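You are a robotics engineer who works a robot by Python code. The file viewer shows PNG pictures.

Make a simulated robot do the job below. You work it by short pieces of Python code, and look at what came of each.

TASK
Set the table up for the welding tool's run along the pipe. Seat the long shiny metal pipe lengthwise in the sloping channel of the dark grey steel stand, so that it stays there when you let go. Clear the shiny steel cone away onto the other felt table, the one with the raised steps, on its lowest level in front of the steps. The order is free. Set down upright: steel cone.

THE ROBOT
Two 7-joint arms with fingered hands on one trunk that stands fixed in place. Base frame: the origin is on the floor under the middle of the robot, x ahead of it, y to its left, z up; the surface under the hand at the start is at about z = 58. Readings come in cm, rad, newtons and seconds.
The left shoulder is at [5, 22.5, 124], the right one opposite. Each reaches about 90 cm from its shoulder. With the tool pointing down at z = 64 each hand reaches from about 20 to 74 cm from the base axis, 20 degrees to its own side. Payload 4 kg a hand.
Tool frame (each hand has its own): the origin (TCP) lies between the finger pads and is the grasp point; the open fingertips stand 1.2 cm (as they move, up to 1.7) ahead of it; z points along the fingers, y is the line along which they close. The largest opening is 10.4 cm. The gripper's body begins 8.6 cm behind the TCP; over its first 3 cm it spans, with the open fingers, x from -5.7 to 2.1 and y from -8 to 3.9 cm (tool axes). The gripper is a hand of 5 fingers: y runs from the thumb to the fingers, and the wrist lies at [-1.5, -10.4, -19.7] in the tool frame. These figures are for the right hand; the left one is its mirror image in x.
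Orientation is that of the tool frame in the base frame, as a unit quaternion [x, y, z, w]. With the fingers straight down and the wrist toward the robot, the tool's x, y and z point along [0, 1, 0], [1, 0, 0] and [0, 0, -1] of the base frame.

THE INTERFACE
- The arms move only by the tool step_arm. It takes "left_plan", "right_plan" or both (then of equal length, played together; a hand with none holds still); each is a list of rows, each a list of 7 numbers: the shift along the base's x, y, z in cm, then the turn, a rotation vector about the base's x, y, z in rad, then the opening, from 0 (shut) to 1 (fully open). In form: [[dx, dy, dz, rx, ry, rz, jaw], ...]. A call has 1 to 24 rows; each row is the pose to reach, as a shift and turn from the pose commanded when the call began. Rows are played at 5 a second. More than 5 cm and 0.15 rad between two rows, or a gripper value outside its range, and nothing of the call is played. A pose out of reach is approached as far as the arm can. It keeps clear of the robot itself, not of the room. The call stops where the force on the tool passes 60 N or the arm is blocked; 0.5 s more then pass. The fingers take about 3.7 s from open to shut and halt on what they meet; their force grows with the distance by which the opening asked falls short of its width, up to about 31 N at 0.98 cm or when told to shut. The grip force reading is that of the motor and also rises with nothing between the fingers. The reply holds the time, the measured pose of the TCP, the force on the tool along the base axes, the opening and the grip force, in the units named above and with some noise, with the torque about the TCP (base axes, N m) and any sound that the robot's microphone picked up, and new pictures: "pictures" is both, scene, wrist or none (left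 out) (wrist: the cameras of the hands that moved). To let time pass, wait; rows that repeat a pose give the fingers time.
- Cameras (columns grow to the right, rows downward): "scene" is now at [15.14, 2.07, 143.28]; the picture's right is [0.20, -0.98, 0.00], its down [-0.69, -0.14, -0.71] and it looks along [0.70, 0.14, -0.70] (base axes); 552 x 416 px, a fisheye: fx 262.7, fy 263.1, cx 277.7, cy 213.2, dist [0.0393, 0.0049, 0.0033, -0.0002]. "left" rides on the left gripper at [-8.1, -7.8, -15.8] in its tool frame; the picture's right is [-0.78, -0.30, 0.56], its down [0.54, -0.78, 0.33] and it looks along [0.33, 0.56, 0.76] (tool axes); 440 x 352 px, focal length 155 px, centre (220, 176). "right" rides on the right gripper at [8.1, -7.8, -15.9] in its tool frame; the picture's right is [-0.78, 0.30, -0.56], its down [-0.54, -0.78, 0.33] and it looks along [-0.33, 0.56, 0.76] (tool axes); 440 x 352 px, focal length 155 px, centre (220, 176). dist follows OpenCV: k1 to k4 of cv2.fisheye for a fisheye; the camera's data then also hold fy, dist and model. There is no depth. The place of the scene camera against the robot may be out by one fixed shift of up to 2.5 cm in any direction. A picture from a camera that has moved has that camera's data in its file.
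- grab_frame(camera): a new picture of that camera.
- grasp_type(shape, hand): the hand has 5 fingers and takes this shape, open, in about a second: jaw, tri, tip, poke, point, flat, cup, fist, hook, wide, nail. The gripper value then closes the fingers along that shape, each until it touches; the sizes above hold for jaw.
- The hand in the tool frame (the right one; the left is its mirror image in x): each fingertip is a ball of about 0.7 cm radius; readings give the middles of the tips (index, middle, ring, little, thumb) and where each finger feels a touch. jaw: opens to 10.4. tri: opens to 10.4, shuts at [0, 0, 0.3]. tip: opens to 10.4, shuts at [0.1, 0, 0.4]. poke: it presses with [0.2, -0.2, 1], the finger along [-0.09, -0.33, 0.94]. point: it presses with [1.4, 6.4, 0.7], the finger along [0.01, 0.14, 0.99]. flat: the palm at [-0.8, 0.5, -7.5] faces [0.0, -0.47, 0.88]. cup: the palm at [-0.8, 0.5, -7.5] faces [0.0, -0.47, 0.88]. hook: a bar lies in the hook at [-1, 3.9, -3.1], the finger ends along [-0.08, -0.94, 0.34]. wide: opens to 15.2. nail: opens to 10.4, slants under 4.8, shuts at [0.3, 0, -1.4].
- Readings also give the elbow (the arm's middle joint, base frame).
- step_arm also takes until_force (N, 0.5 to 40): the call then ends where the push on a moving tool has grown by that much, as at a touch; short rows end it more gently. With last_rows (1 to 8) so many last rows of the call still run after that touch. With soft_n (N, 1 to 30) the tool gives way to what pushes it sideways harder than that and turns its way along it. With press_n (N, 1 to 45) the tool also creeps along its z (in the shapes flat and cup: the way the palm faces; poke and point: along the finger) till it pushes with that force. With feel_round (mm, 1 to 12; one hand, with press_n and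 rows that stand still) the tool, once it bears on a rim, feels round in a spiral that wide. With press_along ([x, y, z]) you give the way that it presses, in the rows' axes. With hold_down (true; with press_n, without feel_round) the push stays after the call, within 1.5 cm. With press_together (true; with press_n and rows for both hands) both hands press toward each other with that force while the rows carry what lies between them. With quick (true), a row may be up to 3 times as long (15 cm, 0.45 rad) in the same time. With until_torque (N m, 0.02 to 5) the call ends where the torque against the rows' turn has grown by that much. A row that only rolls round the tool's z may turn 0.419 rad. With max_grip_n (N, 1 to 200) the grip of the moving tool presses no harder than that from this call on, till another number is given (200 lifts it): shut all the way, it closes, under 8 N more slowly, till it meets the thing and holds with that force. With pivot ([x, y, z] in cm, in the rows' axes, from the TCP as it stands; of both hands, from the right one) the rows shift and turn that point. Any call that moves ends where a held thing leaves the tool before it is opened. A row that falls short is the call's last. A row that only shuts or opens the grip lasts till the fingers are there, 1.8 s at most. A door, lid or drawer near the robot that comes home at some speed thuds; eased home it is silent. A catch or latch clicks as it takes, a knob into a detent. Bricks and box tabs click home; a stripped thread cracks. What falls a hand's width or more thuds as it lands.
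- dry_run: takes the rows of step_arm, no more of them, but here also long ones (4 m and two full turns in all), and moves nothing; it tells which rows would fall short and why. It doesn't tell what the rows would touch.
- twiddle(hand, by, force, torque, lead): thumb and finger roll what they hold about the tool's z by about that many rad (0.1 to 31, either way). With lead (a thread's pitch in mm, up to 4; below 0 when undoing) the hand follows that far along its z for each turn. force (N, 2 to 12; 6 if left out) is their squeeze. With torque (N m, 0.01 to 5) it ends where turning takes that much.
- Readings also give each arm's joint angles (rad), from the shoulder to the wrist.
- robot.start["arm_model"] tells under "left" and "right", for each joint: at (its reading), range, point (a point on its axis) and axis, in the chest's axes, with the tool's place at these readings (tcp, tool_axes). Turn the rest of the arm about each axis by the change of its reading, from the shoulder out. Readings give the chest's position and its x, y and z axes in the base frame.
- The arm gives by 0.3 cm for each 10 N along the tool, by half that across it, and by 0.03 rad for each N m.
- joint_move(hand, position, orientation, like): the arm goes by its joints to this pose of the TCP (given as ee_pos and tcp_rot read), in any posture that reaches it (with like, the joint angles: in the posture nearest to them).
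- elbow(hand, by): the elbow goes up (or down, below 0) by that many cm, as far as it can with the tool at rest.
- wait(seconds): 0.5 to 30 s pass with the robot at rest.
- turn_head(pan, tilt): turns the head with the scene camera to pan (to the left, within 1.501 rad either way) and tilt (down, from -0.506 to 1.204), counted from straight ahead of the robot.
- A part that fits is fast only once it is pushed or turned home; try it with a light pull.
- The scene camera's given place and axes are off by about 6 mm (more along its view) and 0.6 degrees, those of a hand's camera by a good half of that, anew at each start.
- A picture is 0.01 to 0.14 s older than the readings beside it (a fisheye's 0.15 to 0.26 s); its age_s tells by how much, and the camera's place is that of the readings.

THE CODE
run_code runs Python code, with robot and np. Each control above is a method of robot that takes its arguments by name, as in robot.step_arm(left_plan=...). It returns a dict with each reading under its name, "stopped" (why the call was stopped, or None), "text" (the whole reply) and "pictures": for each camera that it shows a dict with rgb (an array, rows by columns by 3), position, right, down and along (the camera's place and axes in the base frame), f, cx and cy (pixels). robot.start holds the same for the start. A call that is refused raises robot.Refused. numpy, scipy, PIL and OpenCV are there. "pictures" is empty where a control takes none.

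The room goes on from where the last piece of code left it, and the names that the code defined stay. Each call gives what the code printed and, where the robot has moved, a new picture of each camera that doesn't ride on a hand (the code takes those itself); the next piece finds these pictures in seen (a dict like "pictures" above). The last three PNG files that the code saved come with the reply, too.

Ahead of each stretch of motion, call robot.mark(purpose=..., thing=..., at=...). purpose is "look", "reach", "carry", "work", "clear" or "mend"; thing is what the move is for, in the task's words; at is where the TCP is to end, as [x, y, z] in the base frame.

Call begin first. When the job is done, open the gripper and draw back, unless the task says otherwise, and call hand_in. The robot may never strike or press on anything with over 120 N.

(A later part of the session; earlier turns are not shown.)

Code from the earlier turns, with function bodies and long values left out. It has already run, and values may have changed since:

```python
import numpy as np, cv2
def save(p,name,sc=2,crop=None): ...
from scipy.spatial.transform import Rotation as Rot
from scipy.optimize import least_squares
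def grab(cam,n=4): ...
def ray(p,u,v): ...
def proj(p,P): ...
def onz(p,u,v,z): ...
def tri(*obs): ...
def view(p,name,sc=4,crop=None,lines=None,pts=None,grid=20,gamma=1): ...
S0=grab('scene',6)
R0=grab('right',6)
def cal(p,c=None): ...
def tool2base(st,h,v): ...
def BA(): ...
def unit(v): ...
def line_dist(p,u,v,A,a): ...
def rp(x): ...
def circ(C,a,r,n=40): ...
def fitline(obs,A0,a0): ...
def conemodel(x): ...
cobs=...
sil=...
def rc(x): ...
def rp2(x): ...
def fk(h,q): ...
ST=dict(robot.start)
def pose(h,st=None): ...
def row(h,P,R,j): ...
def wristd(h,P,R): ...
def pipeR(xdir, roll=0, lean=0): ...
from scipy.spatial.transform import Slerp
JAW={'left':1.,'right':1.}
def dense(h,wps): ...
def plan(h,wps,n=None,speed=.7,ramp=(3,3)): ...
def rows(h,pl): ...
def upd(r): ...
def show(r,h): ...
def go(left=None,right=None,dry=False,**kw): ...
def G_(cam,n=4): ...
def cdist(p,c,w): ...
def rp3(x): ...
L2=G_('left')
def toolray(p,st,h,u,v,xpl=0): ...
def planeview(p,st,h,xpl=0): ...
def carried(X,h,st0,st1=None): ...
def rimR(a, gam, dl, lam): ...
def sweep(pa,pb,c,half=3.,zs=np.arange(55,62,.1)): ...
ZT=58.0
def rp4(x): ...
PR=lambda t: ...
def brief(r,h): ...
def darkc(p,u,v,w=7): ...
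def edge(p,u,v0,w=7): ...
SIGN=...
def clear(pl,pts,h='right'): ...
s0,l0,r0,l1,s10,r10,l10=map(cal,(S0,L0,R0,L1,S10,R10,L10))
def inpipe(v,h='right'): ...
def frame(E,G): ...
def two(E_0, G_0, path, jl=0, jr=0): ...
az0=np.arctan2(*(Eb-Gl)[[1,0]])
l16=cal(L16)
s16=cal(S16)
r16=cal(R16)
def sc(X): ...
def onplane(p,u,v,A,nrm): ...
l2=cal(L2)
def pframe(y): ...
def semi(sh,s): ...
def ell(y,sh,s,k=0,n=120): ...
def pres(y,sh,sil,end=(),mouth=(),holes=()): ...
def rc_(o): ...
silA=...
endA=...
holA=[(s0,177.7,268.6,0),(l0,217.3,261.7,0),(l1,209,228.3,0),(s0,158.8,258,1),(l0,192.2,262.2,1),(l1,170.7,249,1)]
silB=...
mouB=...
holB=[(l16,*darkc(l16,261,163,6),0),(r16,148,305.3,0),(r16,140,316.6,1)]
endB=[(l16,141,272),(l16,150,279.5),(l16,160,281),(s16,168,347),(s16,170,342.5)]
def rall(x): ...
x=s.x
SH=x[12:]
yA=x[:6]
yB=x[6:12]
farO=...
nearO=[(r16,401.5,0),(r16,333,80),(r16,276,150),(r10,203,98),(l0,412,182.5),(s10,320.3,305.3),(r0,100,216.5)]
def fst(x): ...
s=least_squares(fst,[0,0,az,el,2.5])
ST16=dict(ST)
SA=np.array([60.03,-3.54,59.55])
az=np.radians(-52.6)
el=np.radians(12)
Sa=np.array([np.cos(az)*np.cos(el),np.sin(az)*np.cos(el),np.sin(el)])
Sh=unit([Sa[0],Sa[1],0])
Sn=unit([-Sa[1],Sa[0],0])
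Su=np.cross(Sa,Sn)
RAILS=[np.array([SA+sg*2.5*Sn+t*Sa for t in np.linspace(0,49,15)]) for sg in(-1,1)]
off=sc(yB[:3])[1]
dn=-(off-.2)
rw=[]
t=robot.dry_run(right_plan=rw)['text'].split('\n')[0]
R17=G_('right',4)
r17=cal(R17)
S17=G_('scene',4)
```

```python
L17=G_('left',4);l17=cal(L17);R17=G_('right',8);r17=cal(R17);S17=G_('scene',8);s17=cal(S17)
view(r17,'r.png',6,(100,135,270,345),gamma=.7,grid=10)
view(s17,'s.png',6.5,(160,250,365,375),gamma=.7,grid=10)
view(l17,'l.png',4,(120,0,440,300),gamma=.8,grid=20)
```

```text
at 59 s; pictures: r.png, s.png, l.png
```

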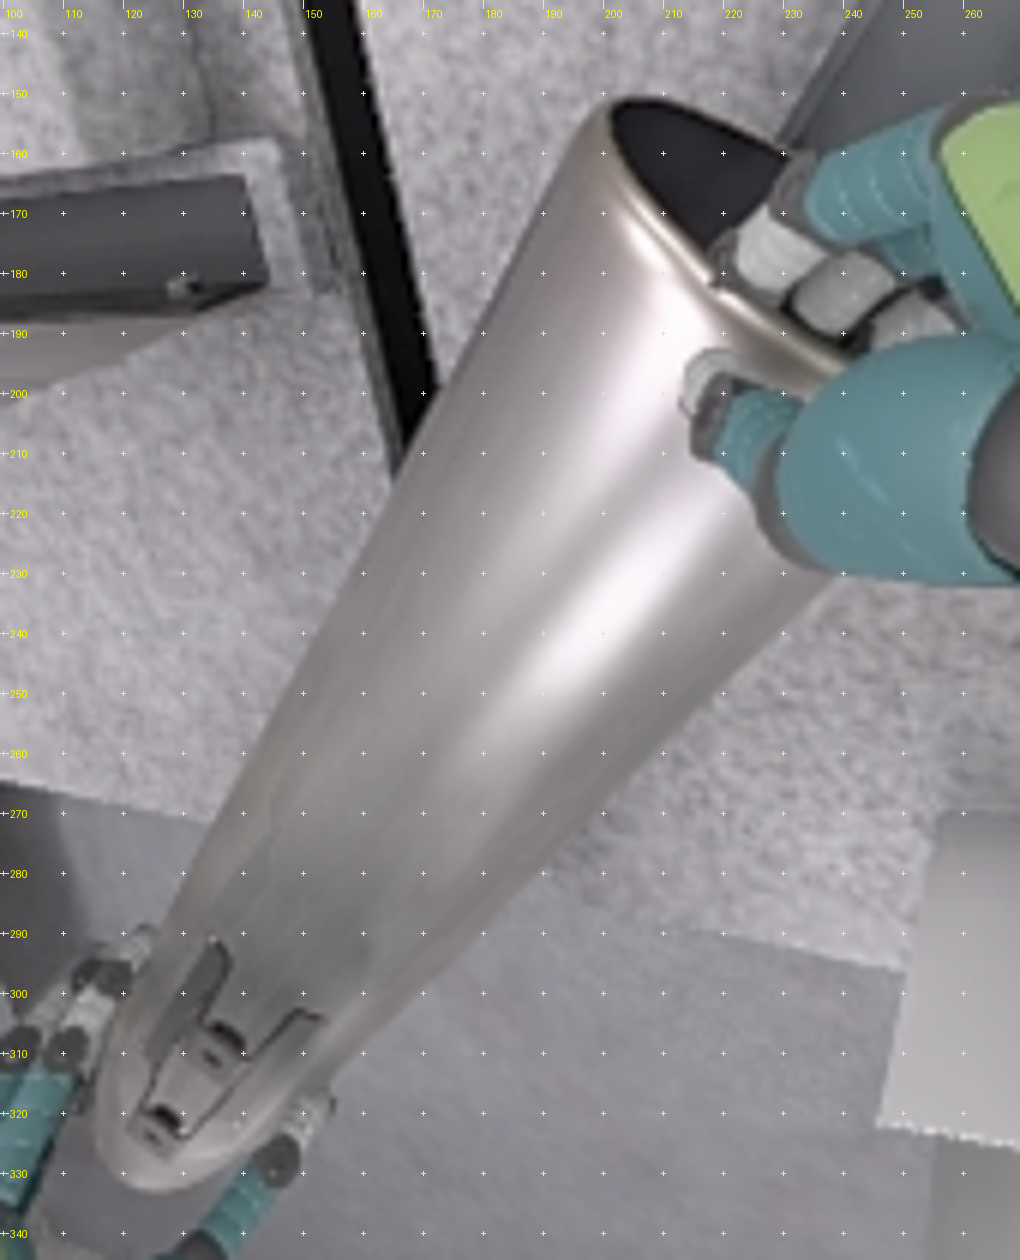

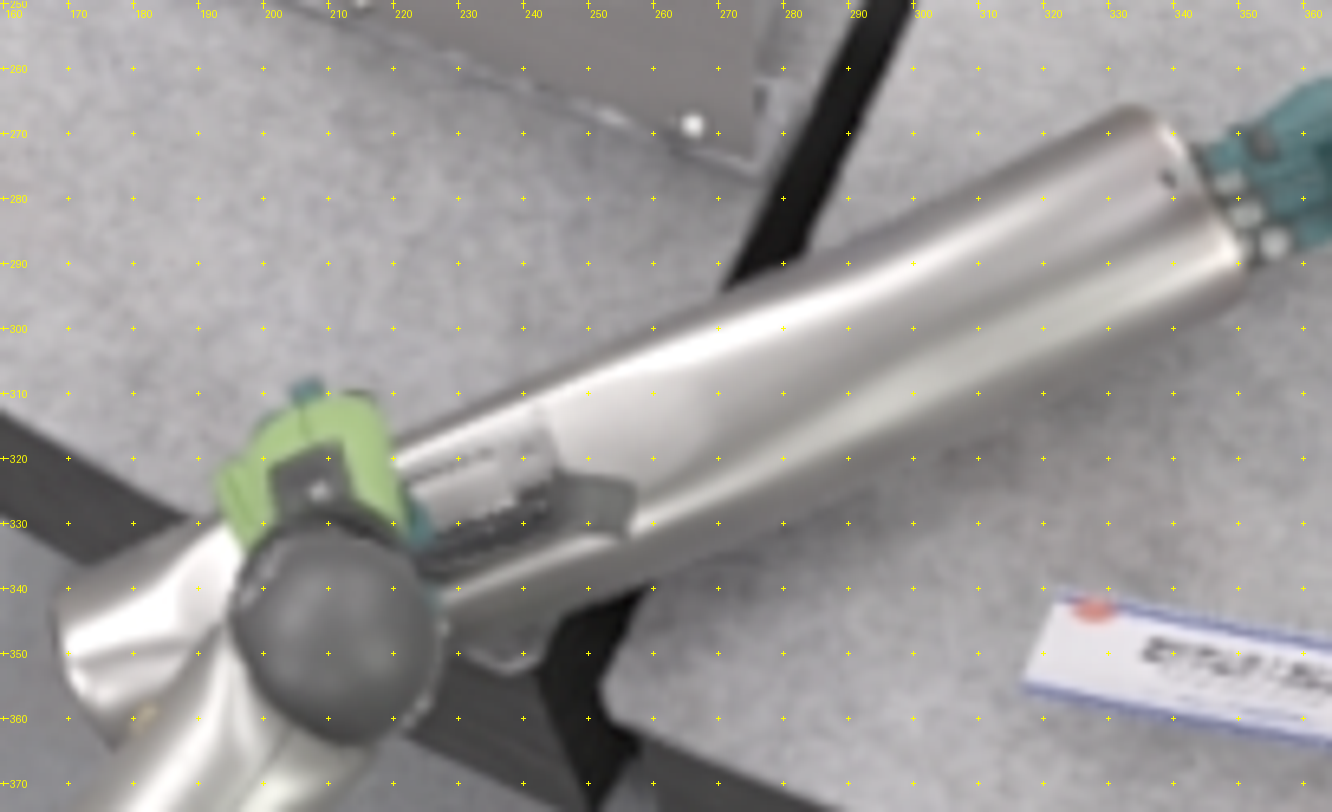

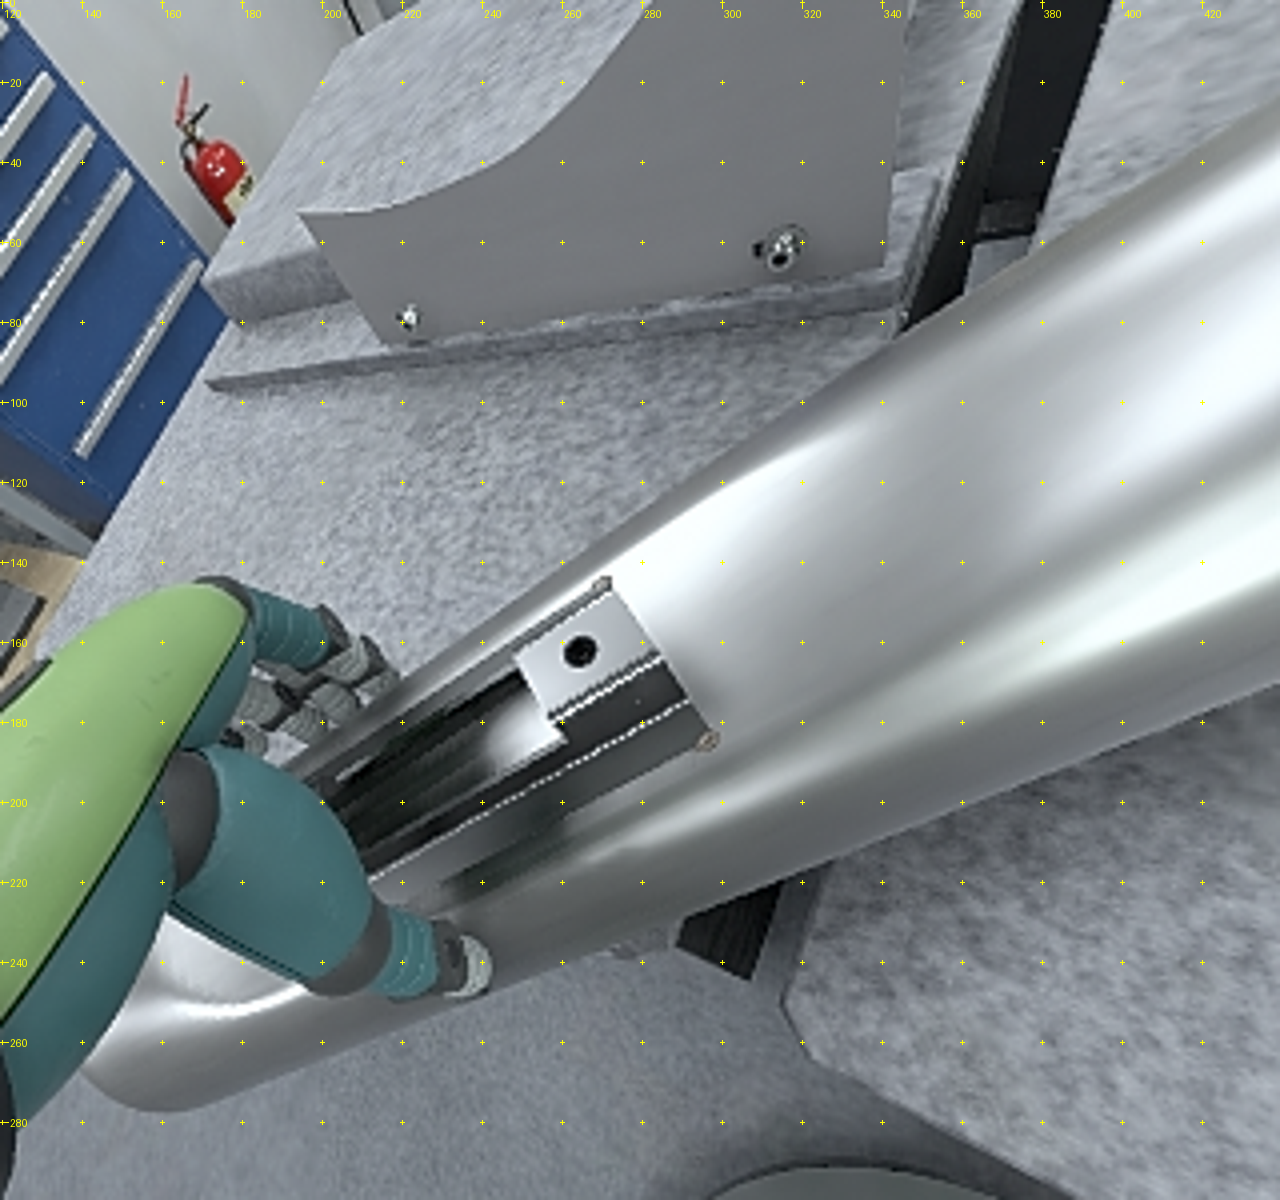

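```python
silC=[(s17,u,v) for u,v in[(330,266),(300,281),(271,294.3),(222,317),(173,336.7),(349,296),(258,339.5),(246,344),(177,364.5)]]+[(r17,u,v) for u,v in[(196,156),(172.5,199),(165,213),(134.5,272),(238.5,232),(208,259.5),(170,297.5)]]+[(l17,u,v) for u,v in[(346,82),(377,62.5),(438,24),(438,170.5),(315,220),(290,229.5),(250,245.5),(180,273)]]
mouC=[(r17,u,v) for u,v in[(201,156),(207,150.5),(218,153.5),(230,159.5),(204,163.5),(210,170.5),(217,177),(229,186.5),(240,192.5)]]
holC=[(l17,*darkc(l17,264,162,6),0),(r17,135,310.7,0),(r17,124.7,323.7,1)]
endC=[(l17,141,269),(l17,150,275.5),(l17,160,277.5),(s17,167.5,345),(s17,169,340.5)]
def fitpose(y0,*obs):
    s=least_squares(lambda y:pres(y,SH,*obs),y0,loss='soft_l1',f_scale=.2);y=s.x
    print(sc(y[:3]),np.degrees(y[3:]));print(s.fun)
    for s_ in(1,30,45,55,60): print(s_,ell(y,SH,s_)[:,2].min().round(2),sc(ell(y,SH,s_)[:-1].mean(0)))
    c=np.array([sc(q) for q in ell(y,SH,1,n=2000)]);c=c[c[:,2]<y[2]]
    for nn_ in(-2.05,2.05):
        q=c[np.argmin(abs(c[:,1]-nn_))];print('rail',nn_,q,'gap',q[2]-SA[2]-q[0]*np.tan(el))
    return y
yC=fitpose(yB,silC,endC,mouC,holC)
for u,v in [(229,157),(244,136)]: print(sc(onplane(r17,u,v,SA,Su)))
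```

```text
[ 9.06 -0.29 66.6 ] [-53.33   3.48   4.65]
[ 0.11  0.01  0.05 -0.12  0.17 -0.27  0.13  0.1  -0.82 -0.11  0.07  0.12  0.32  0.21 -0.14 -0.06  0.13 -0.04 -0.32  0.03  0.09  0.08  0.15  0.24  0.03  0.03
  0.03  0.06  0.31  0.04  0.03  0.02  0.02  0.02  0.    0.01  0.02  0.05 -0.02 -0.25 -0.07 -0.05  0.22  0.08]
1 61.74 [ 8.06 -0.28 66.54]
30 59.27 [-20.88   0.09  64.79]
45 58.6 [-35.85   0.28  63.88]
55 58.15 [-45.83   0.41  63.27]
60 57.92 [-50.82   0.47  62.97]
rail -2.05 [ 8.33 -2.05 61.88] gap 0.5621809134165072
rail 2.05 [ 8.36  2.05 62.17] gap 0.8403630559042701
[ 9.26  2.46 61.52]
[13.9   2.15 62.5 ]
at 59 s; pictures: none, as the robot has not moved
```

```python
E,a_,n_,u_=pframe(yC);Es=E-SH[6]*a_;aS=-a_
RS,eS,xS=rimR(aS,-3,20,-8);PS=Es+4.5*eS-3.0*aS-1.0*xS
print(sc(Es),sc(PS),PS,PS+RS.apply([1.5,-10.4,-19.7]))
def handpts(h,j,wide=True):
    w=j*(15.2 if wide else 10.4)/2+.7;zt=.4 if w<5.9 else .4-(w-5.9)*.8
    pts=[[x,w,zt] for x in(.6,-1.1,-2.8)]+[[-4.3,w,zt-2],[0,-w,zt],[0,-1-.55*w,-3.5],[0,2+.6*w,-3],[-4,2+.6*w,-4],[0,0,-8],[-5,0,-8],[-5,3.5,-8],[2,3.5,-8]]
    return np.array(pts)*[1 if h=='right' else -1,1,1]
def pipeclear(pl,y,h):
    E,a_,n_,u_=pframe(y)
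    S=np.vstack([ell(y,SH,s_,n=40) for s_ in np.linspace(0,SH[6],80)]+[E-s_*a_+7.2*u_+k*n_ for s_ in np.linspace(35,47,13) for k in(-1,1)])
    return np.array([np.linalg.norm((w[0]+w[1].apply(handpts(h,w[2],h=='left')))[:,None]-S[None],axis=2).min()-.8 for w in pl]).round(1)
P,R=pose('left');sl=Slerp([0,1],Rot.concatenate([R,RS]))
def W(t,n,z): X=SA+t*Sh+n*Sn;X[2]=z;return X
JAW['left']=.76
pl=[(P,R,.68),(P+[0,0,.3],R,.76)]+plan('left',[(W(-38,.2,74.5),sl(.06),.72),(W(-51,1,78),sl(.6),.48),(PS+6.5*aS+[0,0,4.5],sl(.95),.38),(PS+4*aS,RS,.37)],n=22)
print(pipeclear(pl,yC,'left'))
rl=np.array(rows('left',pl));print(np.linalg.norm(np.diff(rl[:,:3],axis=0),axis=1).max(),max((pl[i+1][1]*pl[i][1].inv()).magnitude() for i in range(23)))
go(left=pl,dry=True)
Pf=W(-.8,1.2,68.3);Rf=Rot.from_rotvec(-Sn*np.radians(8))*RS
print(robot.dry_run(left_plan=rows('left',pl[3::4]+[(PS,RS,.3),(Pf,Rf,.3),(Pf+5*Sa,Rf,.3)]),right_plan=[[0,0,0,0,0,0,0]]*7+[[-10,-25,12,0,0,0,1]]*2)['text'].split('\n')[0])
```

```text
[-50.78   0.47  62.97] [-48.05   1.2   67.69] [31.8  35.36 67.69] [18.95 45.2  83.07]
[0.9 1.9 2.1 3.2 4.6 5.4 5.8 5.8 5.8 5.7 5.6 5.6 5.6 5.7 5.9 5.8 5.6 5.1 4.6 4.  3.4 2.4 2.1 1.9]
2.8584021066387066 0.11386042535987463
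24 every row is in reach
every row is in reach
at 59 s; pictures: scene
```

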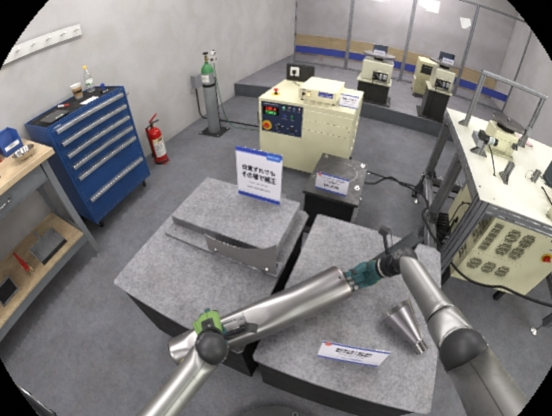

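```python
robot.mark(purpose='reach',thing='long shiny metal pipe',at=PS.tolist())
d=.35*Sn+[0,0,-.35]
r=upd(robot.step_arm(left_plan=[[0,0,0,0,0,0,.68],[0,0,0,0,0,0,.76]],right_plan=[[*(d/2),0,0,0,0],[*d,0,0,0,0]]));brief(r,'left');brief(r,'right')
L18=G_('left',2);l18=cal(L18);R18=G_('right',3);r18=cal(R18)
view(r18,'r.png',5,(100,135,270,345),gamma=.7,grid=10,lines=RAILS+[ell(yC,SH,0,.55)])
view(l18,'l.png',3,(120,0,440,300),gamma=.8,grid=20,pts=[E-SH[8]*a_+SH[9]*u_],lines=[ell(yC,SH,s_) for s_ in(30,60)])
```

```text
60.8 None [39.06, 23.89, 68.22] F [0.4, -0.2, 0.2] None T [0.01, 0.0, -0.03] w 11.45 0.0 None
60.8 None [63.3, -9.01, 72.27] F [1.9, -1.9, -1.2] None T [0.14, 0.05, 0.04] w 1.39 30.8 [[0.75, 2.12, 0.1], [-0.98, 1.51, 0.1], [-2.67, 1.42, -0.32], [-4.3, 2.61, -1.61], [-0.1, 1.22, 0.42]]
at 61 s; pictures: scene, r.png, l.png
```

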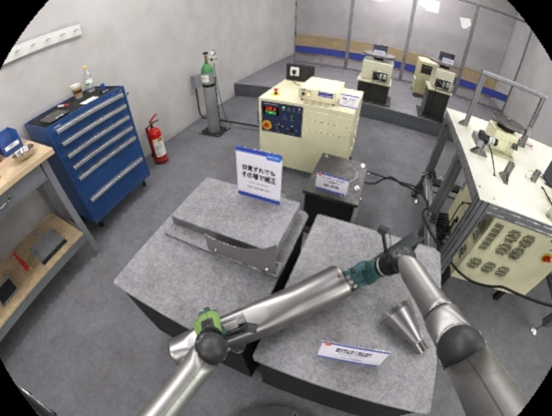

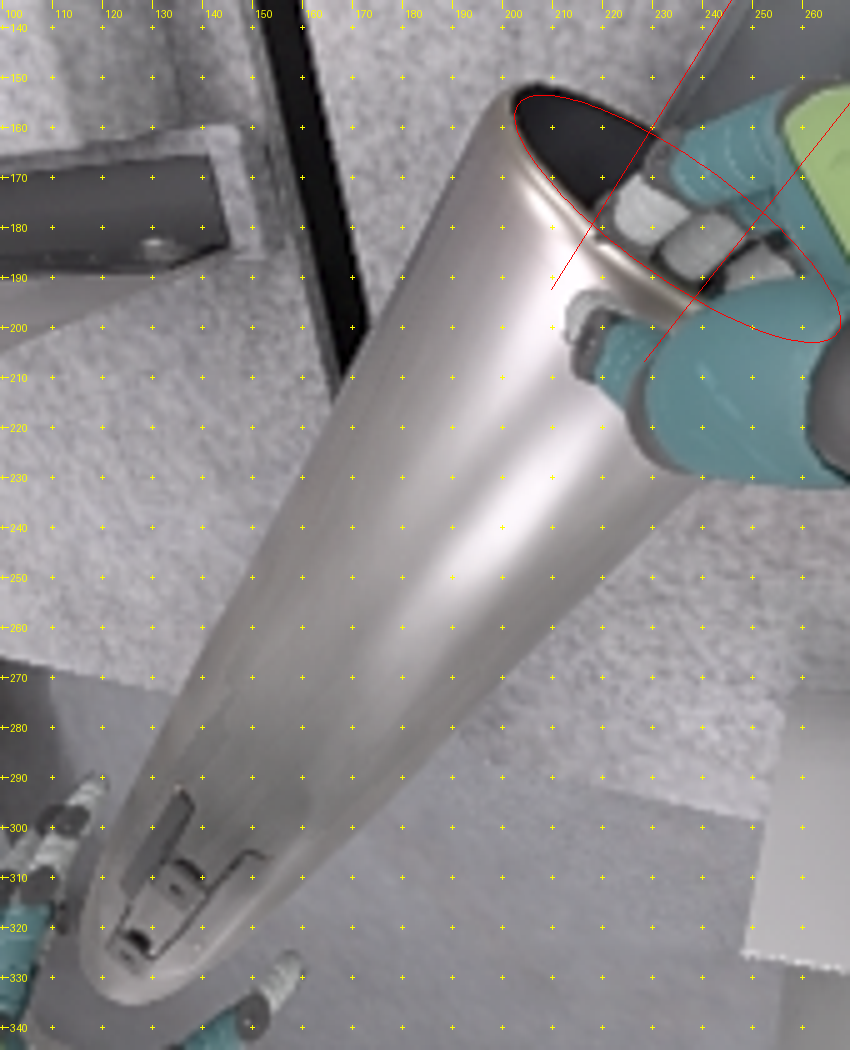

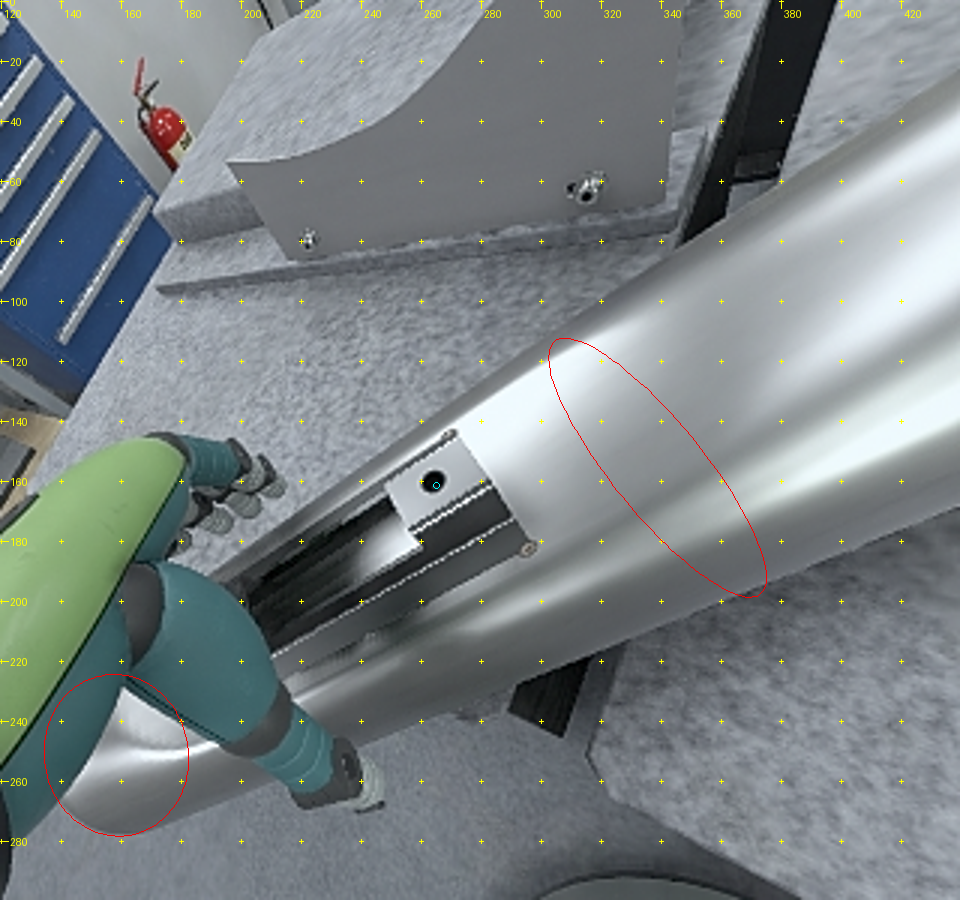

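```python
pl=plan('left',[(W(-38,.2,74),sl(.06),.72),(W(-51,1,77.5),sl(.6),.48),(PS+6.5*aS+[0,0,4.5],sl(.95),.38),(PS+4.5*aS,RS,.37)],n=22)
if go(left=pl,dry=True): r=go(left=pl);brief(r,'right')
L19=G_('left',6);l19=cal(L19);S19=G_('scene',6);s19=cal(S19)
view(l19,'l.png',4,(60,60,380,340),gamma=.7,grid=20,pts=[E-SH[8]*a_+SH[9]*u_],lines=[ell(yC,SH,s_) for s_ in(30,60)])
view(s19,'s.png',5.5,(130,250,365,400),gamma=.7,grid=10,lines=[ell(yC,SH,s_) for s_ in(1,30,60)])
```

```text
22 every row is in reach
t 65.7 stopped None
left_ee_pos: [28.75, 38.81, 66.36]
left_tcp_rot: [-0.289, 0.742, -0.554, 0.244]
left_wrist_force: [0.4, -0.1, -0.2]
left_ft_torque: [0.04, -0.01, -0.01]
left_grip_width: 5.69
left_finger_force: 0.1
left_shape: wide
left_fingertips: [[-0.55, 3.61, 0.43], [1.01, 3.53, 0.28], [2.76, 3.66, 0.01], [4.21, 3.84, -1.12], [-0.04, -3.63, 0.27]]
left_joint angles: [-0.478, 0.208, 0.581, 1.562, 1.127, -1.199, 1.496]
left_elbow: [-9.47, 31.0, 93.38]
left joints allow a turn about the tool's z of: [2.443, -1.745]
65.7 None [63.28, -9.02, 72.28] F [1.5, -1.4, 1.4] None T [0.1, 0.03, 0.07] w 1.32 30.9 [[0.79, 2.16, 0.19], [-0.83, 1.39, 0.08], [-2.68, 1.4, -0.32], [-4.34, 2.63, -1.67], [-0.25, 1.21, 0.44]]
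at 66 s; pictures: scene, l.png, s.png
```

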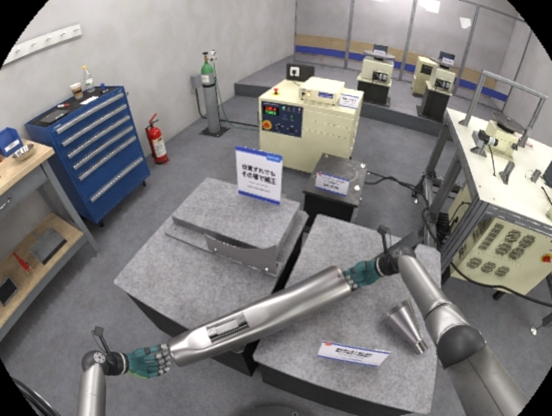

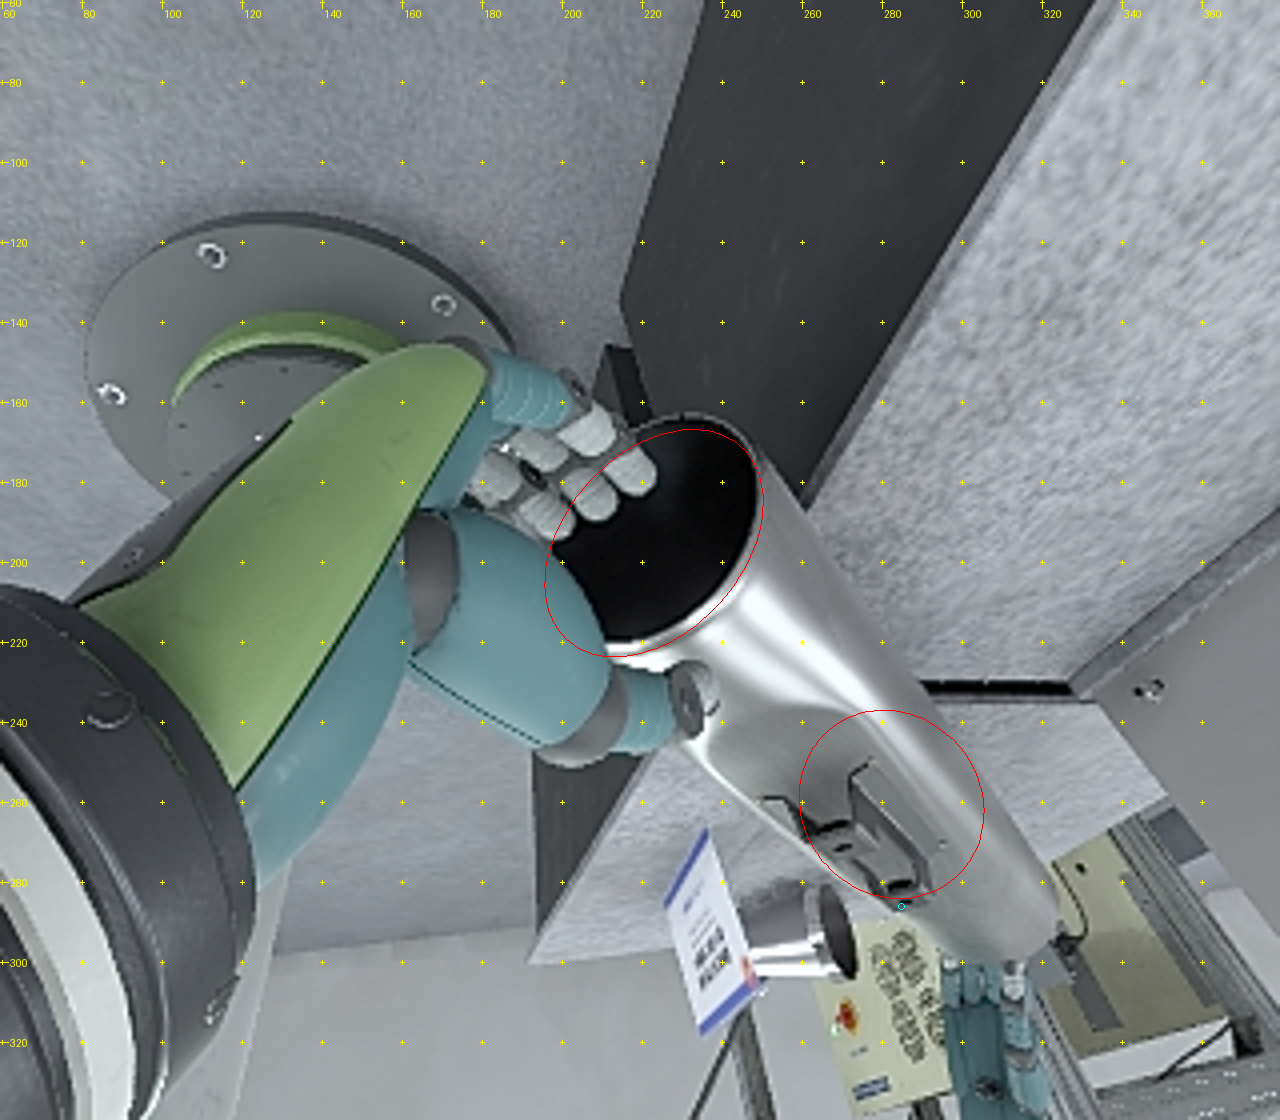

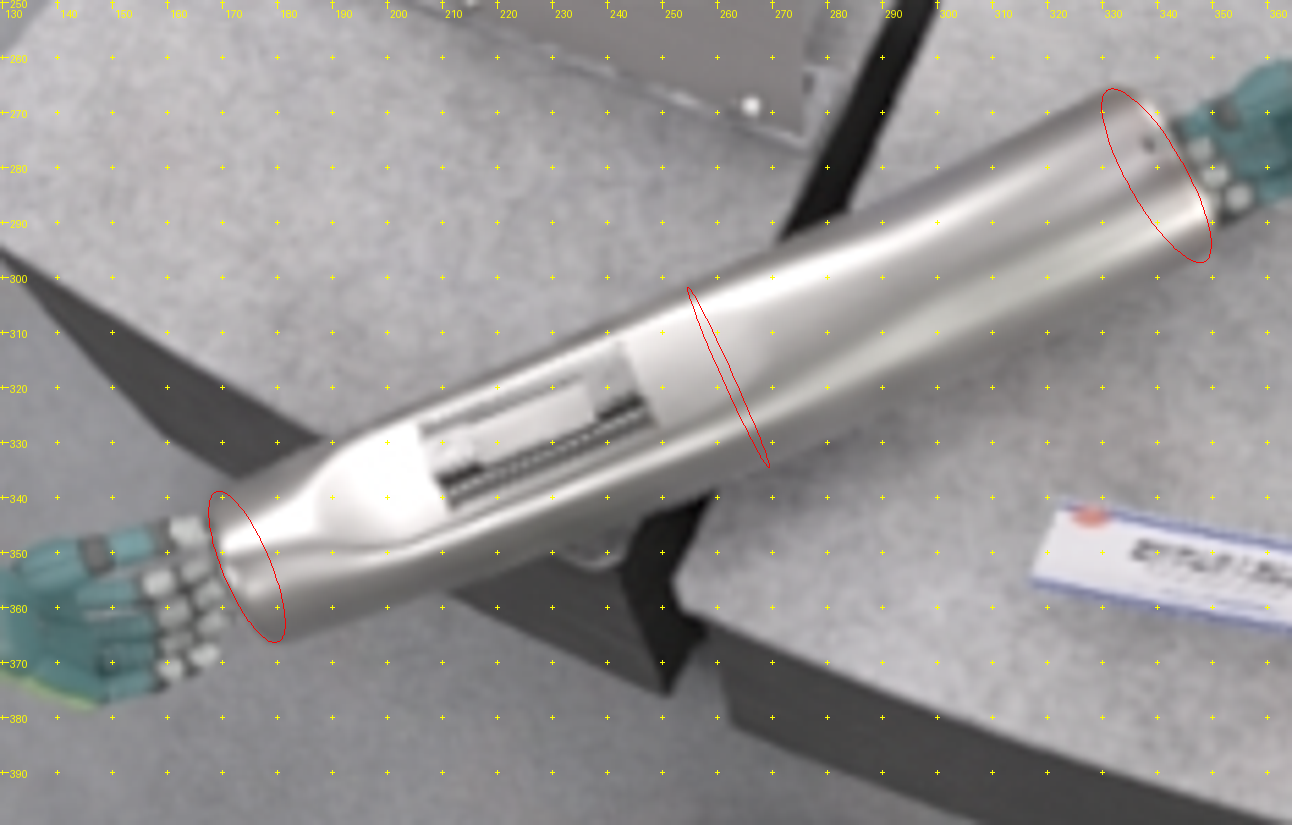

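```python
mo=[(l19,w) for w in [(222,163.8),(232,162),(242,165.5),(248,173),(250.3,185),(246.7,200),(238,213),(225,221),(213,222.5)]]+[(s19,(168.5,341)),(s19,(179,366.5)),(s19,(170,351))]
def em(x):
    t=np.linspace(0,2*np.pi,200);return x[:3]+np.outer(np.cos(t),n_)*x[3]+np.outer(np.sin(t),u_)*x[4]
s=least_squares(lambda x:[cdist(p,em(x),w) for p,w in mo],[*Es,4.6,5]);print(sc(s.x[:3]),s.x[3:],s.fun,sc(Es))
Es2=s.x[:3];rad=s.x[4]
PS=Es2+(rad-.5)*eS-3.0*aS-1.3*xS;print(sc(PS),sc(pose('left')[0]))
if np.linalg.norm(Es2-Es)<1.5 and 4.3<rad<5.6:
    robot.mark(purpose='reach',thing='long shiny metal pipe',at=PS.tolist())
    r=go(left=plan('left',[(PS+3*aS,RS,.37),(PS,RS,.35)],n=9,ramp=(0,1)),until_force=3)
L20=G_('left',3);l20=cal(L20)
view(l20,'l.png',4,(100,100,380,340),gamma=.7,grid=20,lines=[em(s.x)])
```

```text
[-50.57   0.61  62.08] [4.59 5.84] [0.24 0.03 0.3  0.26 0.04 0.3  0.55 0.21 0.43 0.06 0.86 0.14] [-50.78   0.47  62.97]
[-47.89   1.6   67.65] [-52.64   0.87  66.36]
at 66 s; pictures: l.png
```

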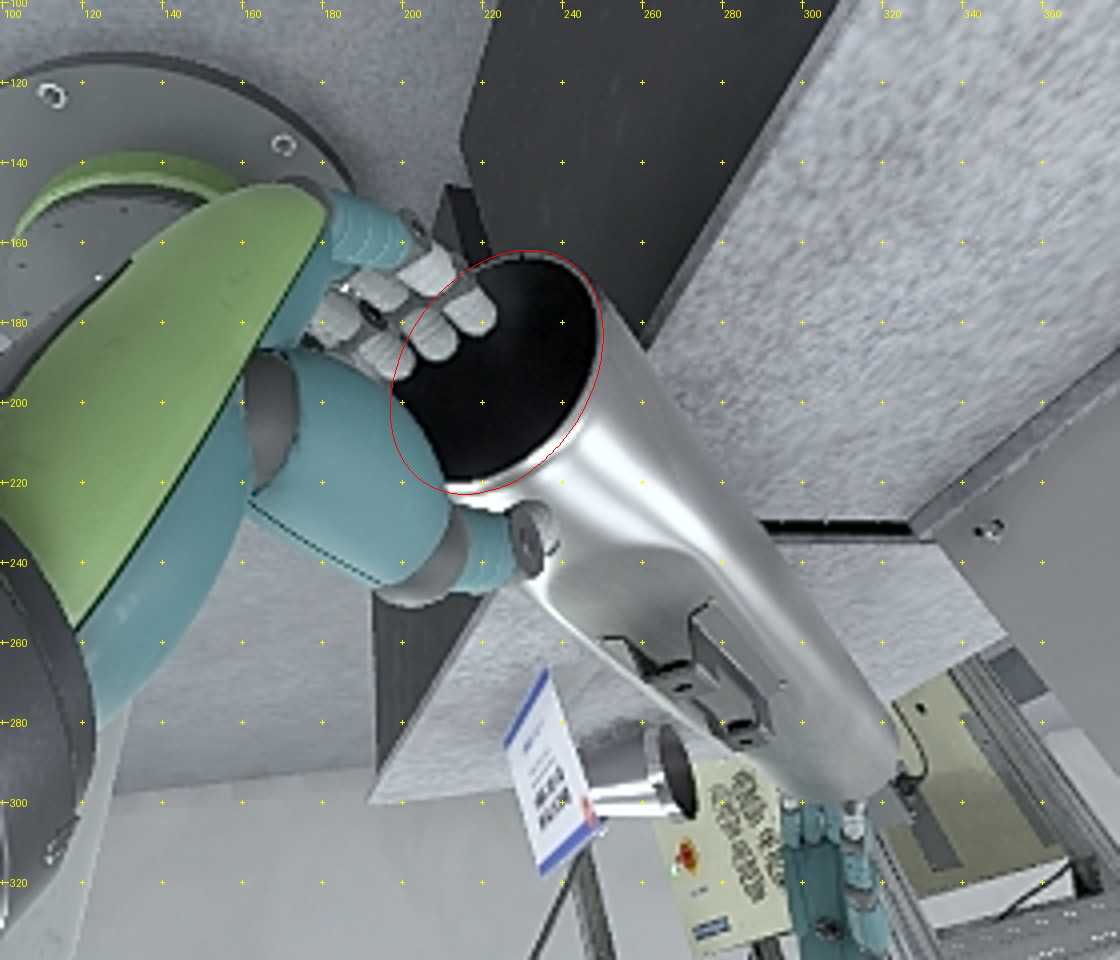

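```python
PS=W(-47.8,1.7,67.15)
robot.mark(purpose='reach',thing='long shiny metal pipe',at=PS.tolist())
r=go(left=plan('left',[(PS+3*aS,RS,.37),(PS,RS,.35)],n=9,ramp=(0,1)),until_force=3)
if not r['stopped']:
    r=upd(robot.step_arm(left_plan=[[0,0,0,0,0,0,j] for j in(.28,.2,0,0,0)]));JAW['left']=0;show(r,'left');brief(r,'right')
for v in ST.get('left_touch',[]):
    if v: print(sc(tool2base(ST,'left',v)))
L20=G_('left',3);l20=cal(L20)
view(l20,'l.png',4,(100,100,380,340),gamma=.7,grid=20,lines=[em(s.x)])
```

```text
t 68.4 stopped None
left_ee_pos: [32.47, 35.53, 67.07]
left_tcp_rot: [-0.289, 0.745, -0.549, 0.246]
left_wrist_force: [0.8, 2.1, -1.0]
left_ft_torque: [0.08, -0.05, -0.12]
left_grip_width: 5.44
left_finger_force: 0.0
left_shape: wide
left_fingertips: [[-0.56, 3.38, 0.45], [1.08, 3.41, 0.3], [2.63, 3.47, 0.03], [4.1, 3.57, -1.38], [0.02, -3.49, 0.26]]
left_touch: [-, -, -, [4.92, 3.61, -2.89], -]
left_joint angles: [-0.457, 0.216, 0.466, 1.632, 1.056, -1.133, 1.644]
left_elbow: [-8.24, 30.84, 92.75]
left joints allow a turn about the tool's z of: [2.793, -2.094]
t 70.3 stopped None
left_ee_pos: [32.56, 35.53, 67.65]
left_tcp_rot: [-0.283, 0.743, -0.552, 0.252]
left_wrist_force: [1.9, 3.0, 13.0]
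left_mean force: [1.23, 2.23, 5.64]
left_ft_torque: [0.06, -0.39, -0.23]
left_grip_width: 1.31
left_finger_force: 30.7
left_shape: wide
left_fingertips: [[-0.42, 0.64, 0.14], [1.14, 0.62, -0.04], [2.74, 1.16, 0.0], [3.95, 2.94, -1.34], [-0.08, -1.08, 0.09]]
left_touch: [[-0.63, 0.3, -0.02], -, -, [4.78, 3.19, -3.07], [0.04, -0.61, 0.17]]
left_joint angles: [-0.459, 0.216, 0.471, 1.639, 1.07, -1.131, 1.63]
left_elbow: [-8.42, 30.95, 92.91]
left joints allow a turn about the tool's z of: [2.793, -2.094]
70.3 None [63.27, -9.01, 72.3] F [1.9, -1.4, 2.4] [2.17, -2.14, 1.91] T [0.07, 0.05, 0.02] w 1.33 31.0 [[0.71, 2.11, 0.17], [-0.96, 1.52, 0.13], [-2.67, 1.38, -0.3], [-4.28, 2.61, -1.76], [-0.21, 1.16, 0.45]]
[-47.9    2.54  67.41]
[-50.93  -3.15  65.09]
[-47.39   1.87  68.19]
at 70 s; pictures: scene, l.png
```

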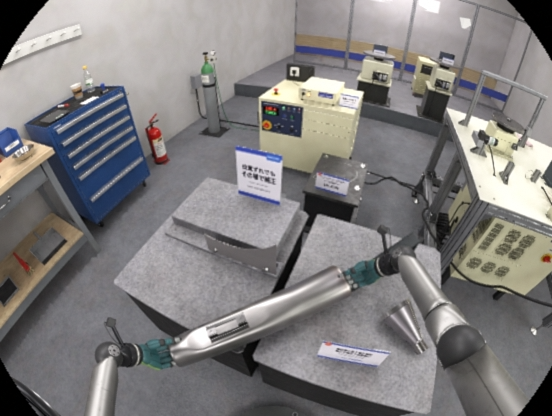

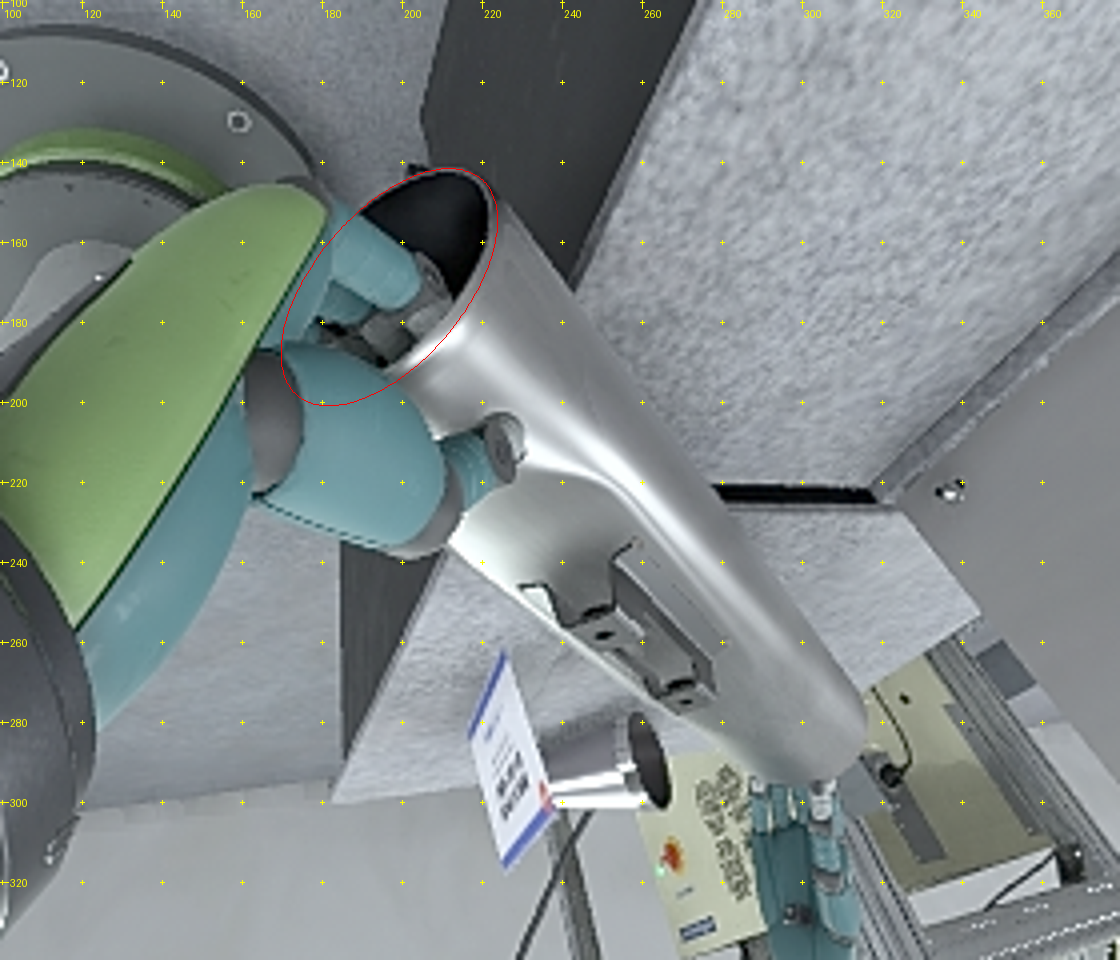

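```python
view(r17,'r.png',9,(340,110,440,240),gamma=.6,grid=10)
view(l19,'l.png',16,(225,262,285,322),gamma=.8,grid=10)
for tag,p in(('s',s19),):
    print(np.abs(p['rgb'][290:360,375:435].astype(float).mean(2)/p['rgb'][290:360,375:435].mean()-s0['rgb'][290:360,375:435].mean(2)/s0['rgb'][290:360,375:435].mean()).max())
```

```text
0.7649735713918557
at 70 s; pictures: r.png, l.png
```

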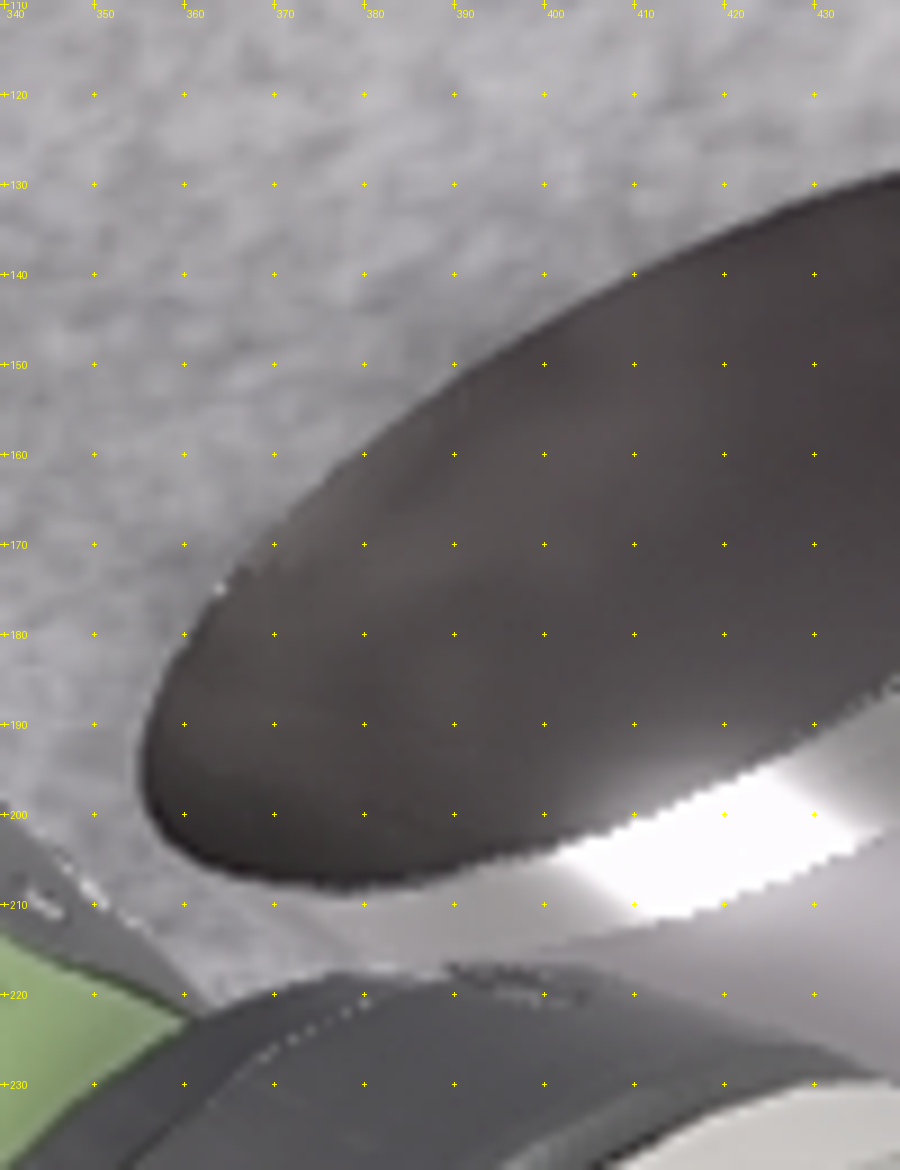

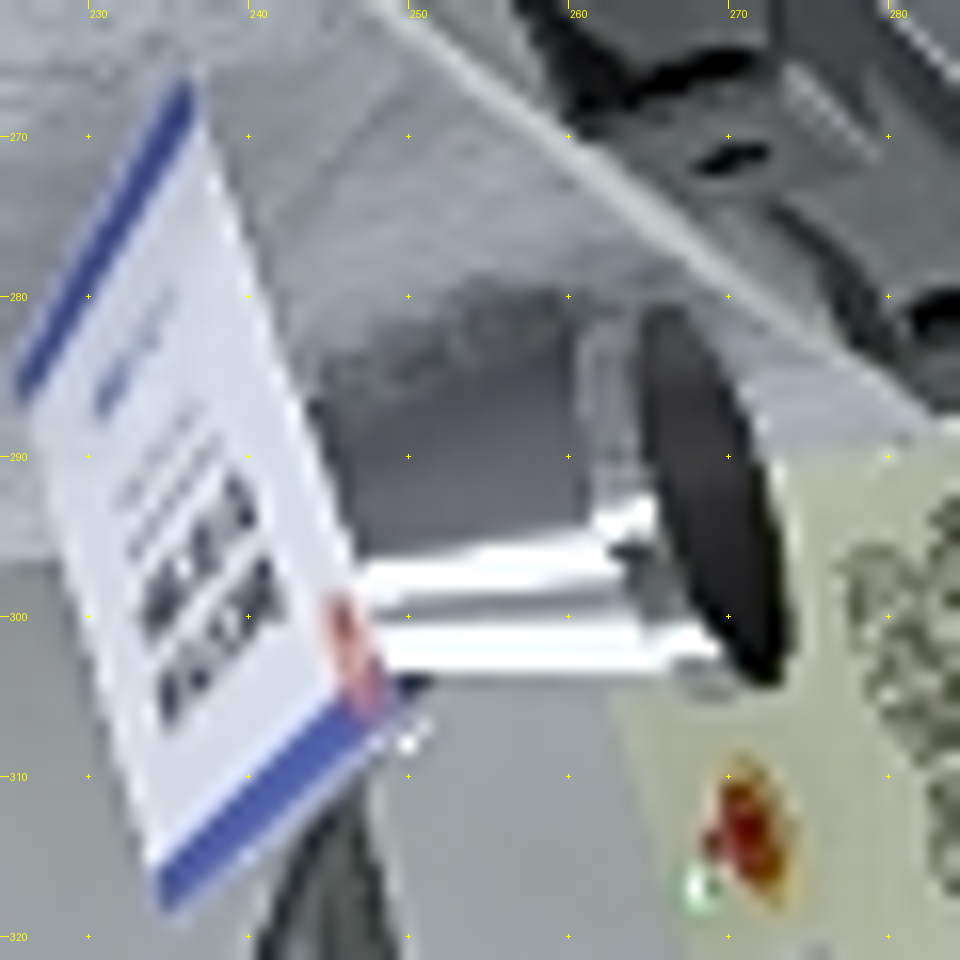

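```python
r0,s0=cal(R0),cal(S0)
cobs=[(i,r0 if p['cam']=='right' else s0,uv) for i,p,uv in cobs[:8]]+[(0,r17,[(438,128.6),(410,140),(380,158.5),(360,180),(354.8,195),(360,205),(378,208.6),(400,204.3),(424,195),(438,186.5)]),(1,r17,[(400,214.3),(415,211.3),(434,204)]),(0,l19,[(266,280.5),(264.4,286),(266.8,297),(272,304.5),(273.8,299),(271.5,288)])]
sil=[(r0 if p['cam']=='right' else s0,u,v) for p,u,v in sil[:12]]+[(l19,252,303.8),(l19,264,303.8)]
def rc(x):
    C,ax,cs=conemodel(x);r=[]
    for i,p,uv in cobs:
        for w in uv: r.append(cdist(p,cs[i],w)*(.4 if p is r17 else 1))
    for p,u,v in sil:
        d,t=line_dist(p,u,v,C,ax); r.append((abs(d)-np.interp(t,[0,x[7],x[8],x[9]],[x[5],x[5],x[6],x[6]]))*3)
    r.append((min(c[:,2].min() for c in cs[:2])-ZT)*3);r.append((cs[3][:,2].min()-ZT)*3)
    return np.array(r)
s=least_squares(rc,[58.7,-30.6,63.8,-2.49,-.2,5.7,2.05,1.6,14.5,18.2],loss='soft_l1');print(s.x,np.degrees(s.x[3:5]),s.fun)
CX=s.x;CC,Cax,cs=conemodel(CX);NK=CC+(CX[9]-2.1)*Cax;print(NK)
view(s19,'s.png',12,(365,285,440,365),gamma=1,grid=10,lines=cs)
view(r0,'r.png',8,(150,235,250,350),gamma=.8,grid=10,lines=cs)
Ch=-unit([Cax[0],Cax[1],0])
RC=pipeR(Ch,0,-18);HC=NK+[0,0,11]-2*Ch
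print(RC.as_matrix().T,NK+RC.apply([-1.5,-10.4,-19.7]))
P,R=pose('right');R1=Rot.from_rotvec(-Sn*np.radians(16))*R;sl=Slerp([0,1],Rot.concatenate([R1,RC]));print(np.degrees((RC*R1.inv()).magnitude()))
JAW['right']=.45
pr=plan('right',[(P+2.3*Sh-[0,0,.5],R1,.7),(P+5*Sh-3*Sn+[0,0,5],sl(.2),.9),(HC+[3,8,5],sl(.8),1),(HC,RC,1)],n=24,ramp=(2,3))
print(pipeclear(pr,yC,'right'));print(clear(pr,np.vstack(cs)),clear(pr,SIGN))
print(max((pr[i+1][1]*pr[i][1].inv()).magnitude() for i in range(23)))
go(right=pr,dry=True)
```

```text
[ 59.27 -31.29  61.95  -2.5   -0.08   5.87   2.32   1.59  14.49  18.07] [-143.27   -4.35] [ 0.31  0.09  0.34  0.34  0.09  0.51  0.63  0.29  0.32  0.33  0.13  0.82  0.03  0.29  0.25  0.53  0.22  0.08  1.03  1.21  0.6   0.05  0.09  0.05  0.29  0.19
  0.27  0.41  0.15  1.07  0.83  1.76  1.71  0.08  1.46  1.03  0.07  0.55  1.06  0.24  0.25  1.06  1.64  0.86  0.18  0.78  0.16  0.59  0.88  1.03  0.38 -0.05
  0.16  0.53  0.13 -0.71  0.28  0.4  -0.01 -1.24 -0.18 -2.14 -6.07  0.79]
[ 46.51 -40.82  60.73]
[[ 0.76  0.57  0.31]
 [ 0.6  -0.8  -0.  ]
 [ 0.25  0.18 -0.95]] [ 34.26 -36.97  79.01]
44.9424846089362
[ 0.7  1.   1.3  1.9  2.5  3.4  4.6  6.7  8.4  9.7 10.8 12.2 13.7 15.3 17.  18.9 20.8 22.6 24.3 25.7 27.  27.9 28.6 28.9]
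[11.1 11.4 11.7 11.7 11.5 11.7 11.7 10.9  8.9  6.9  5.1  4.1  4.3  5.3  6.2  7.5  8.3  9.5 10.2  9.7  9.4  9.4  9.5  9.4] [19.  19.1 19.1 19.1 19.  19.4 20.  20.2 19.2 17.9 16.5 15.  13.6 12.1 10.8  9.5  8.4  7.5  7.2  7.2  7.8  8.7  9.4  9.8]
0.07237717911768554
24 every row is in reach
at 70 s; pictures: scene, s.png, r.png
```

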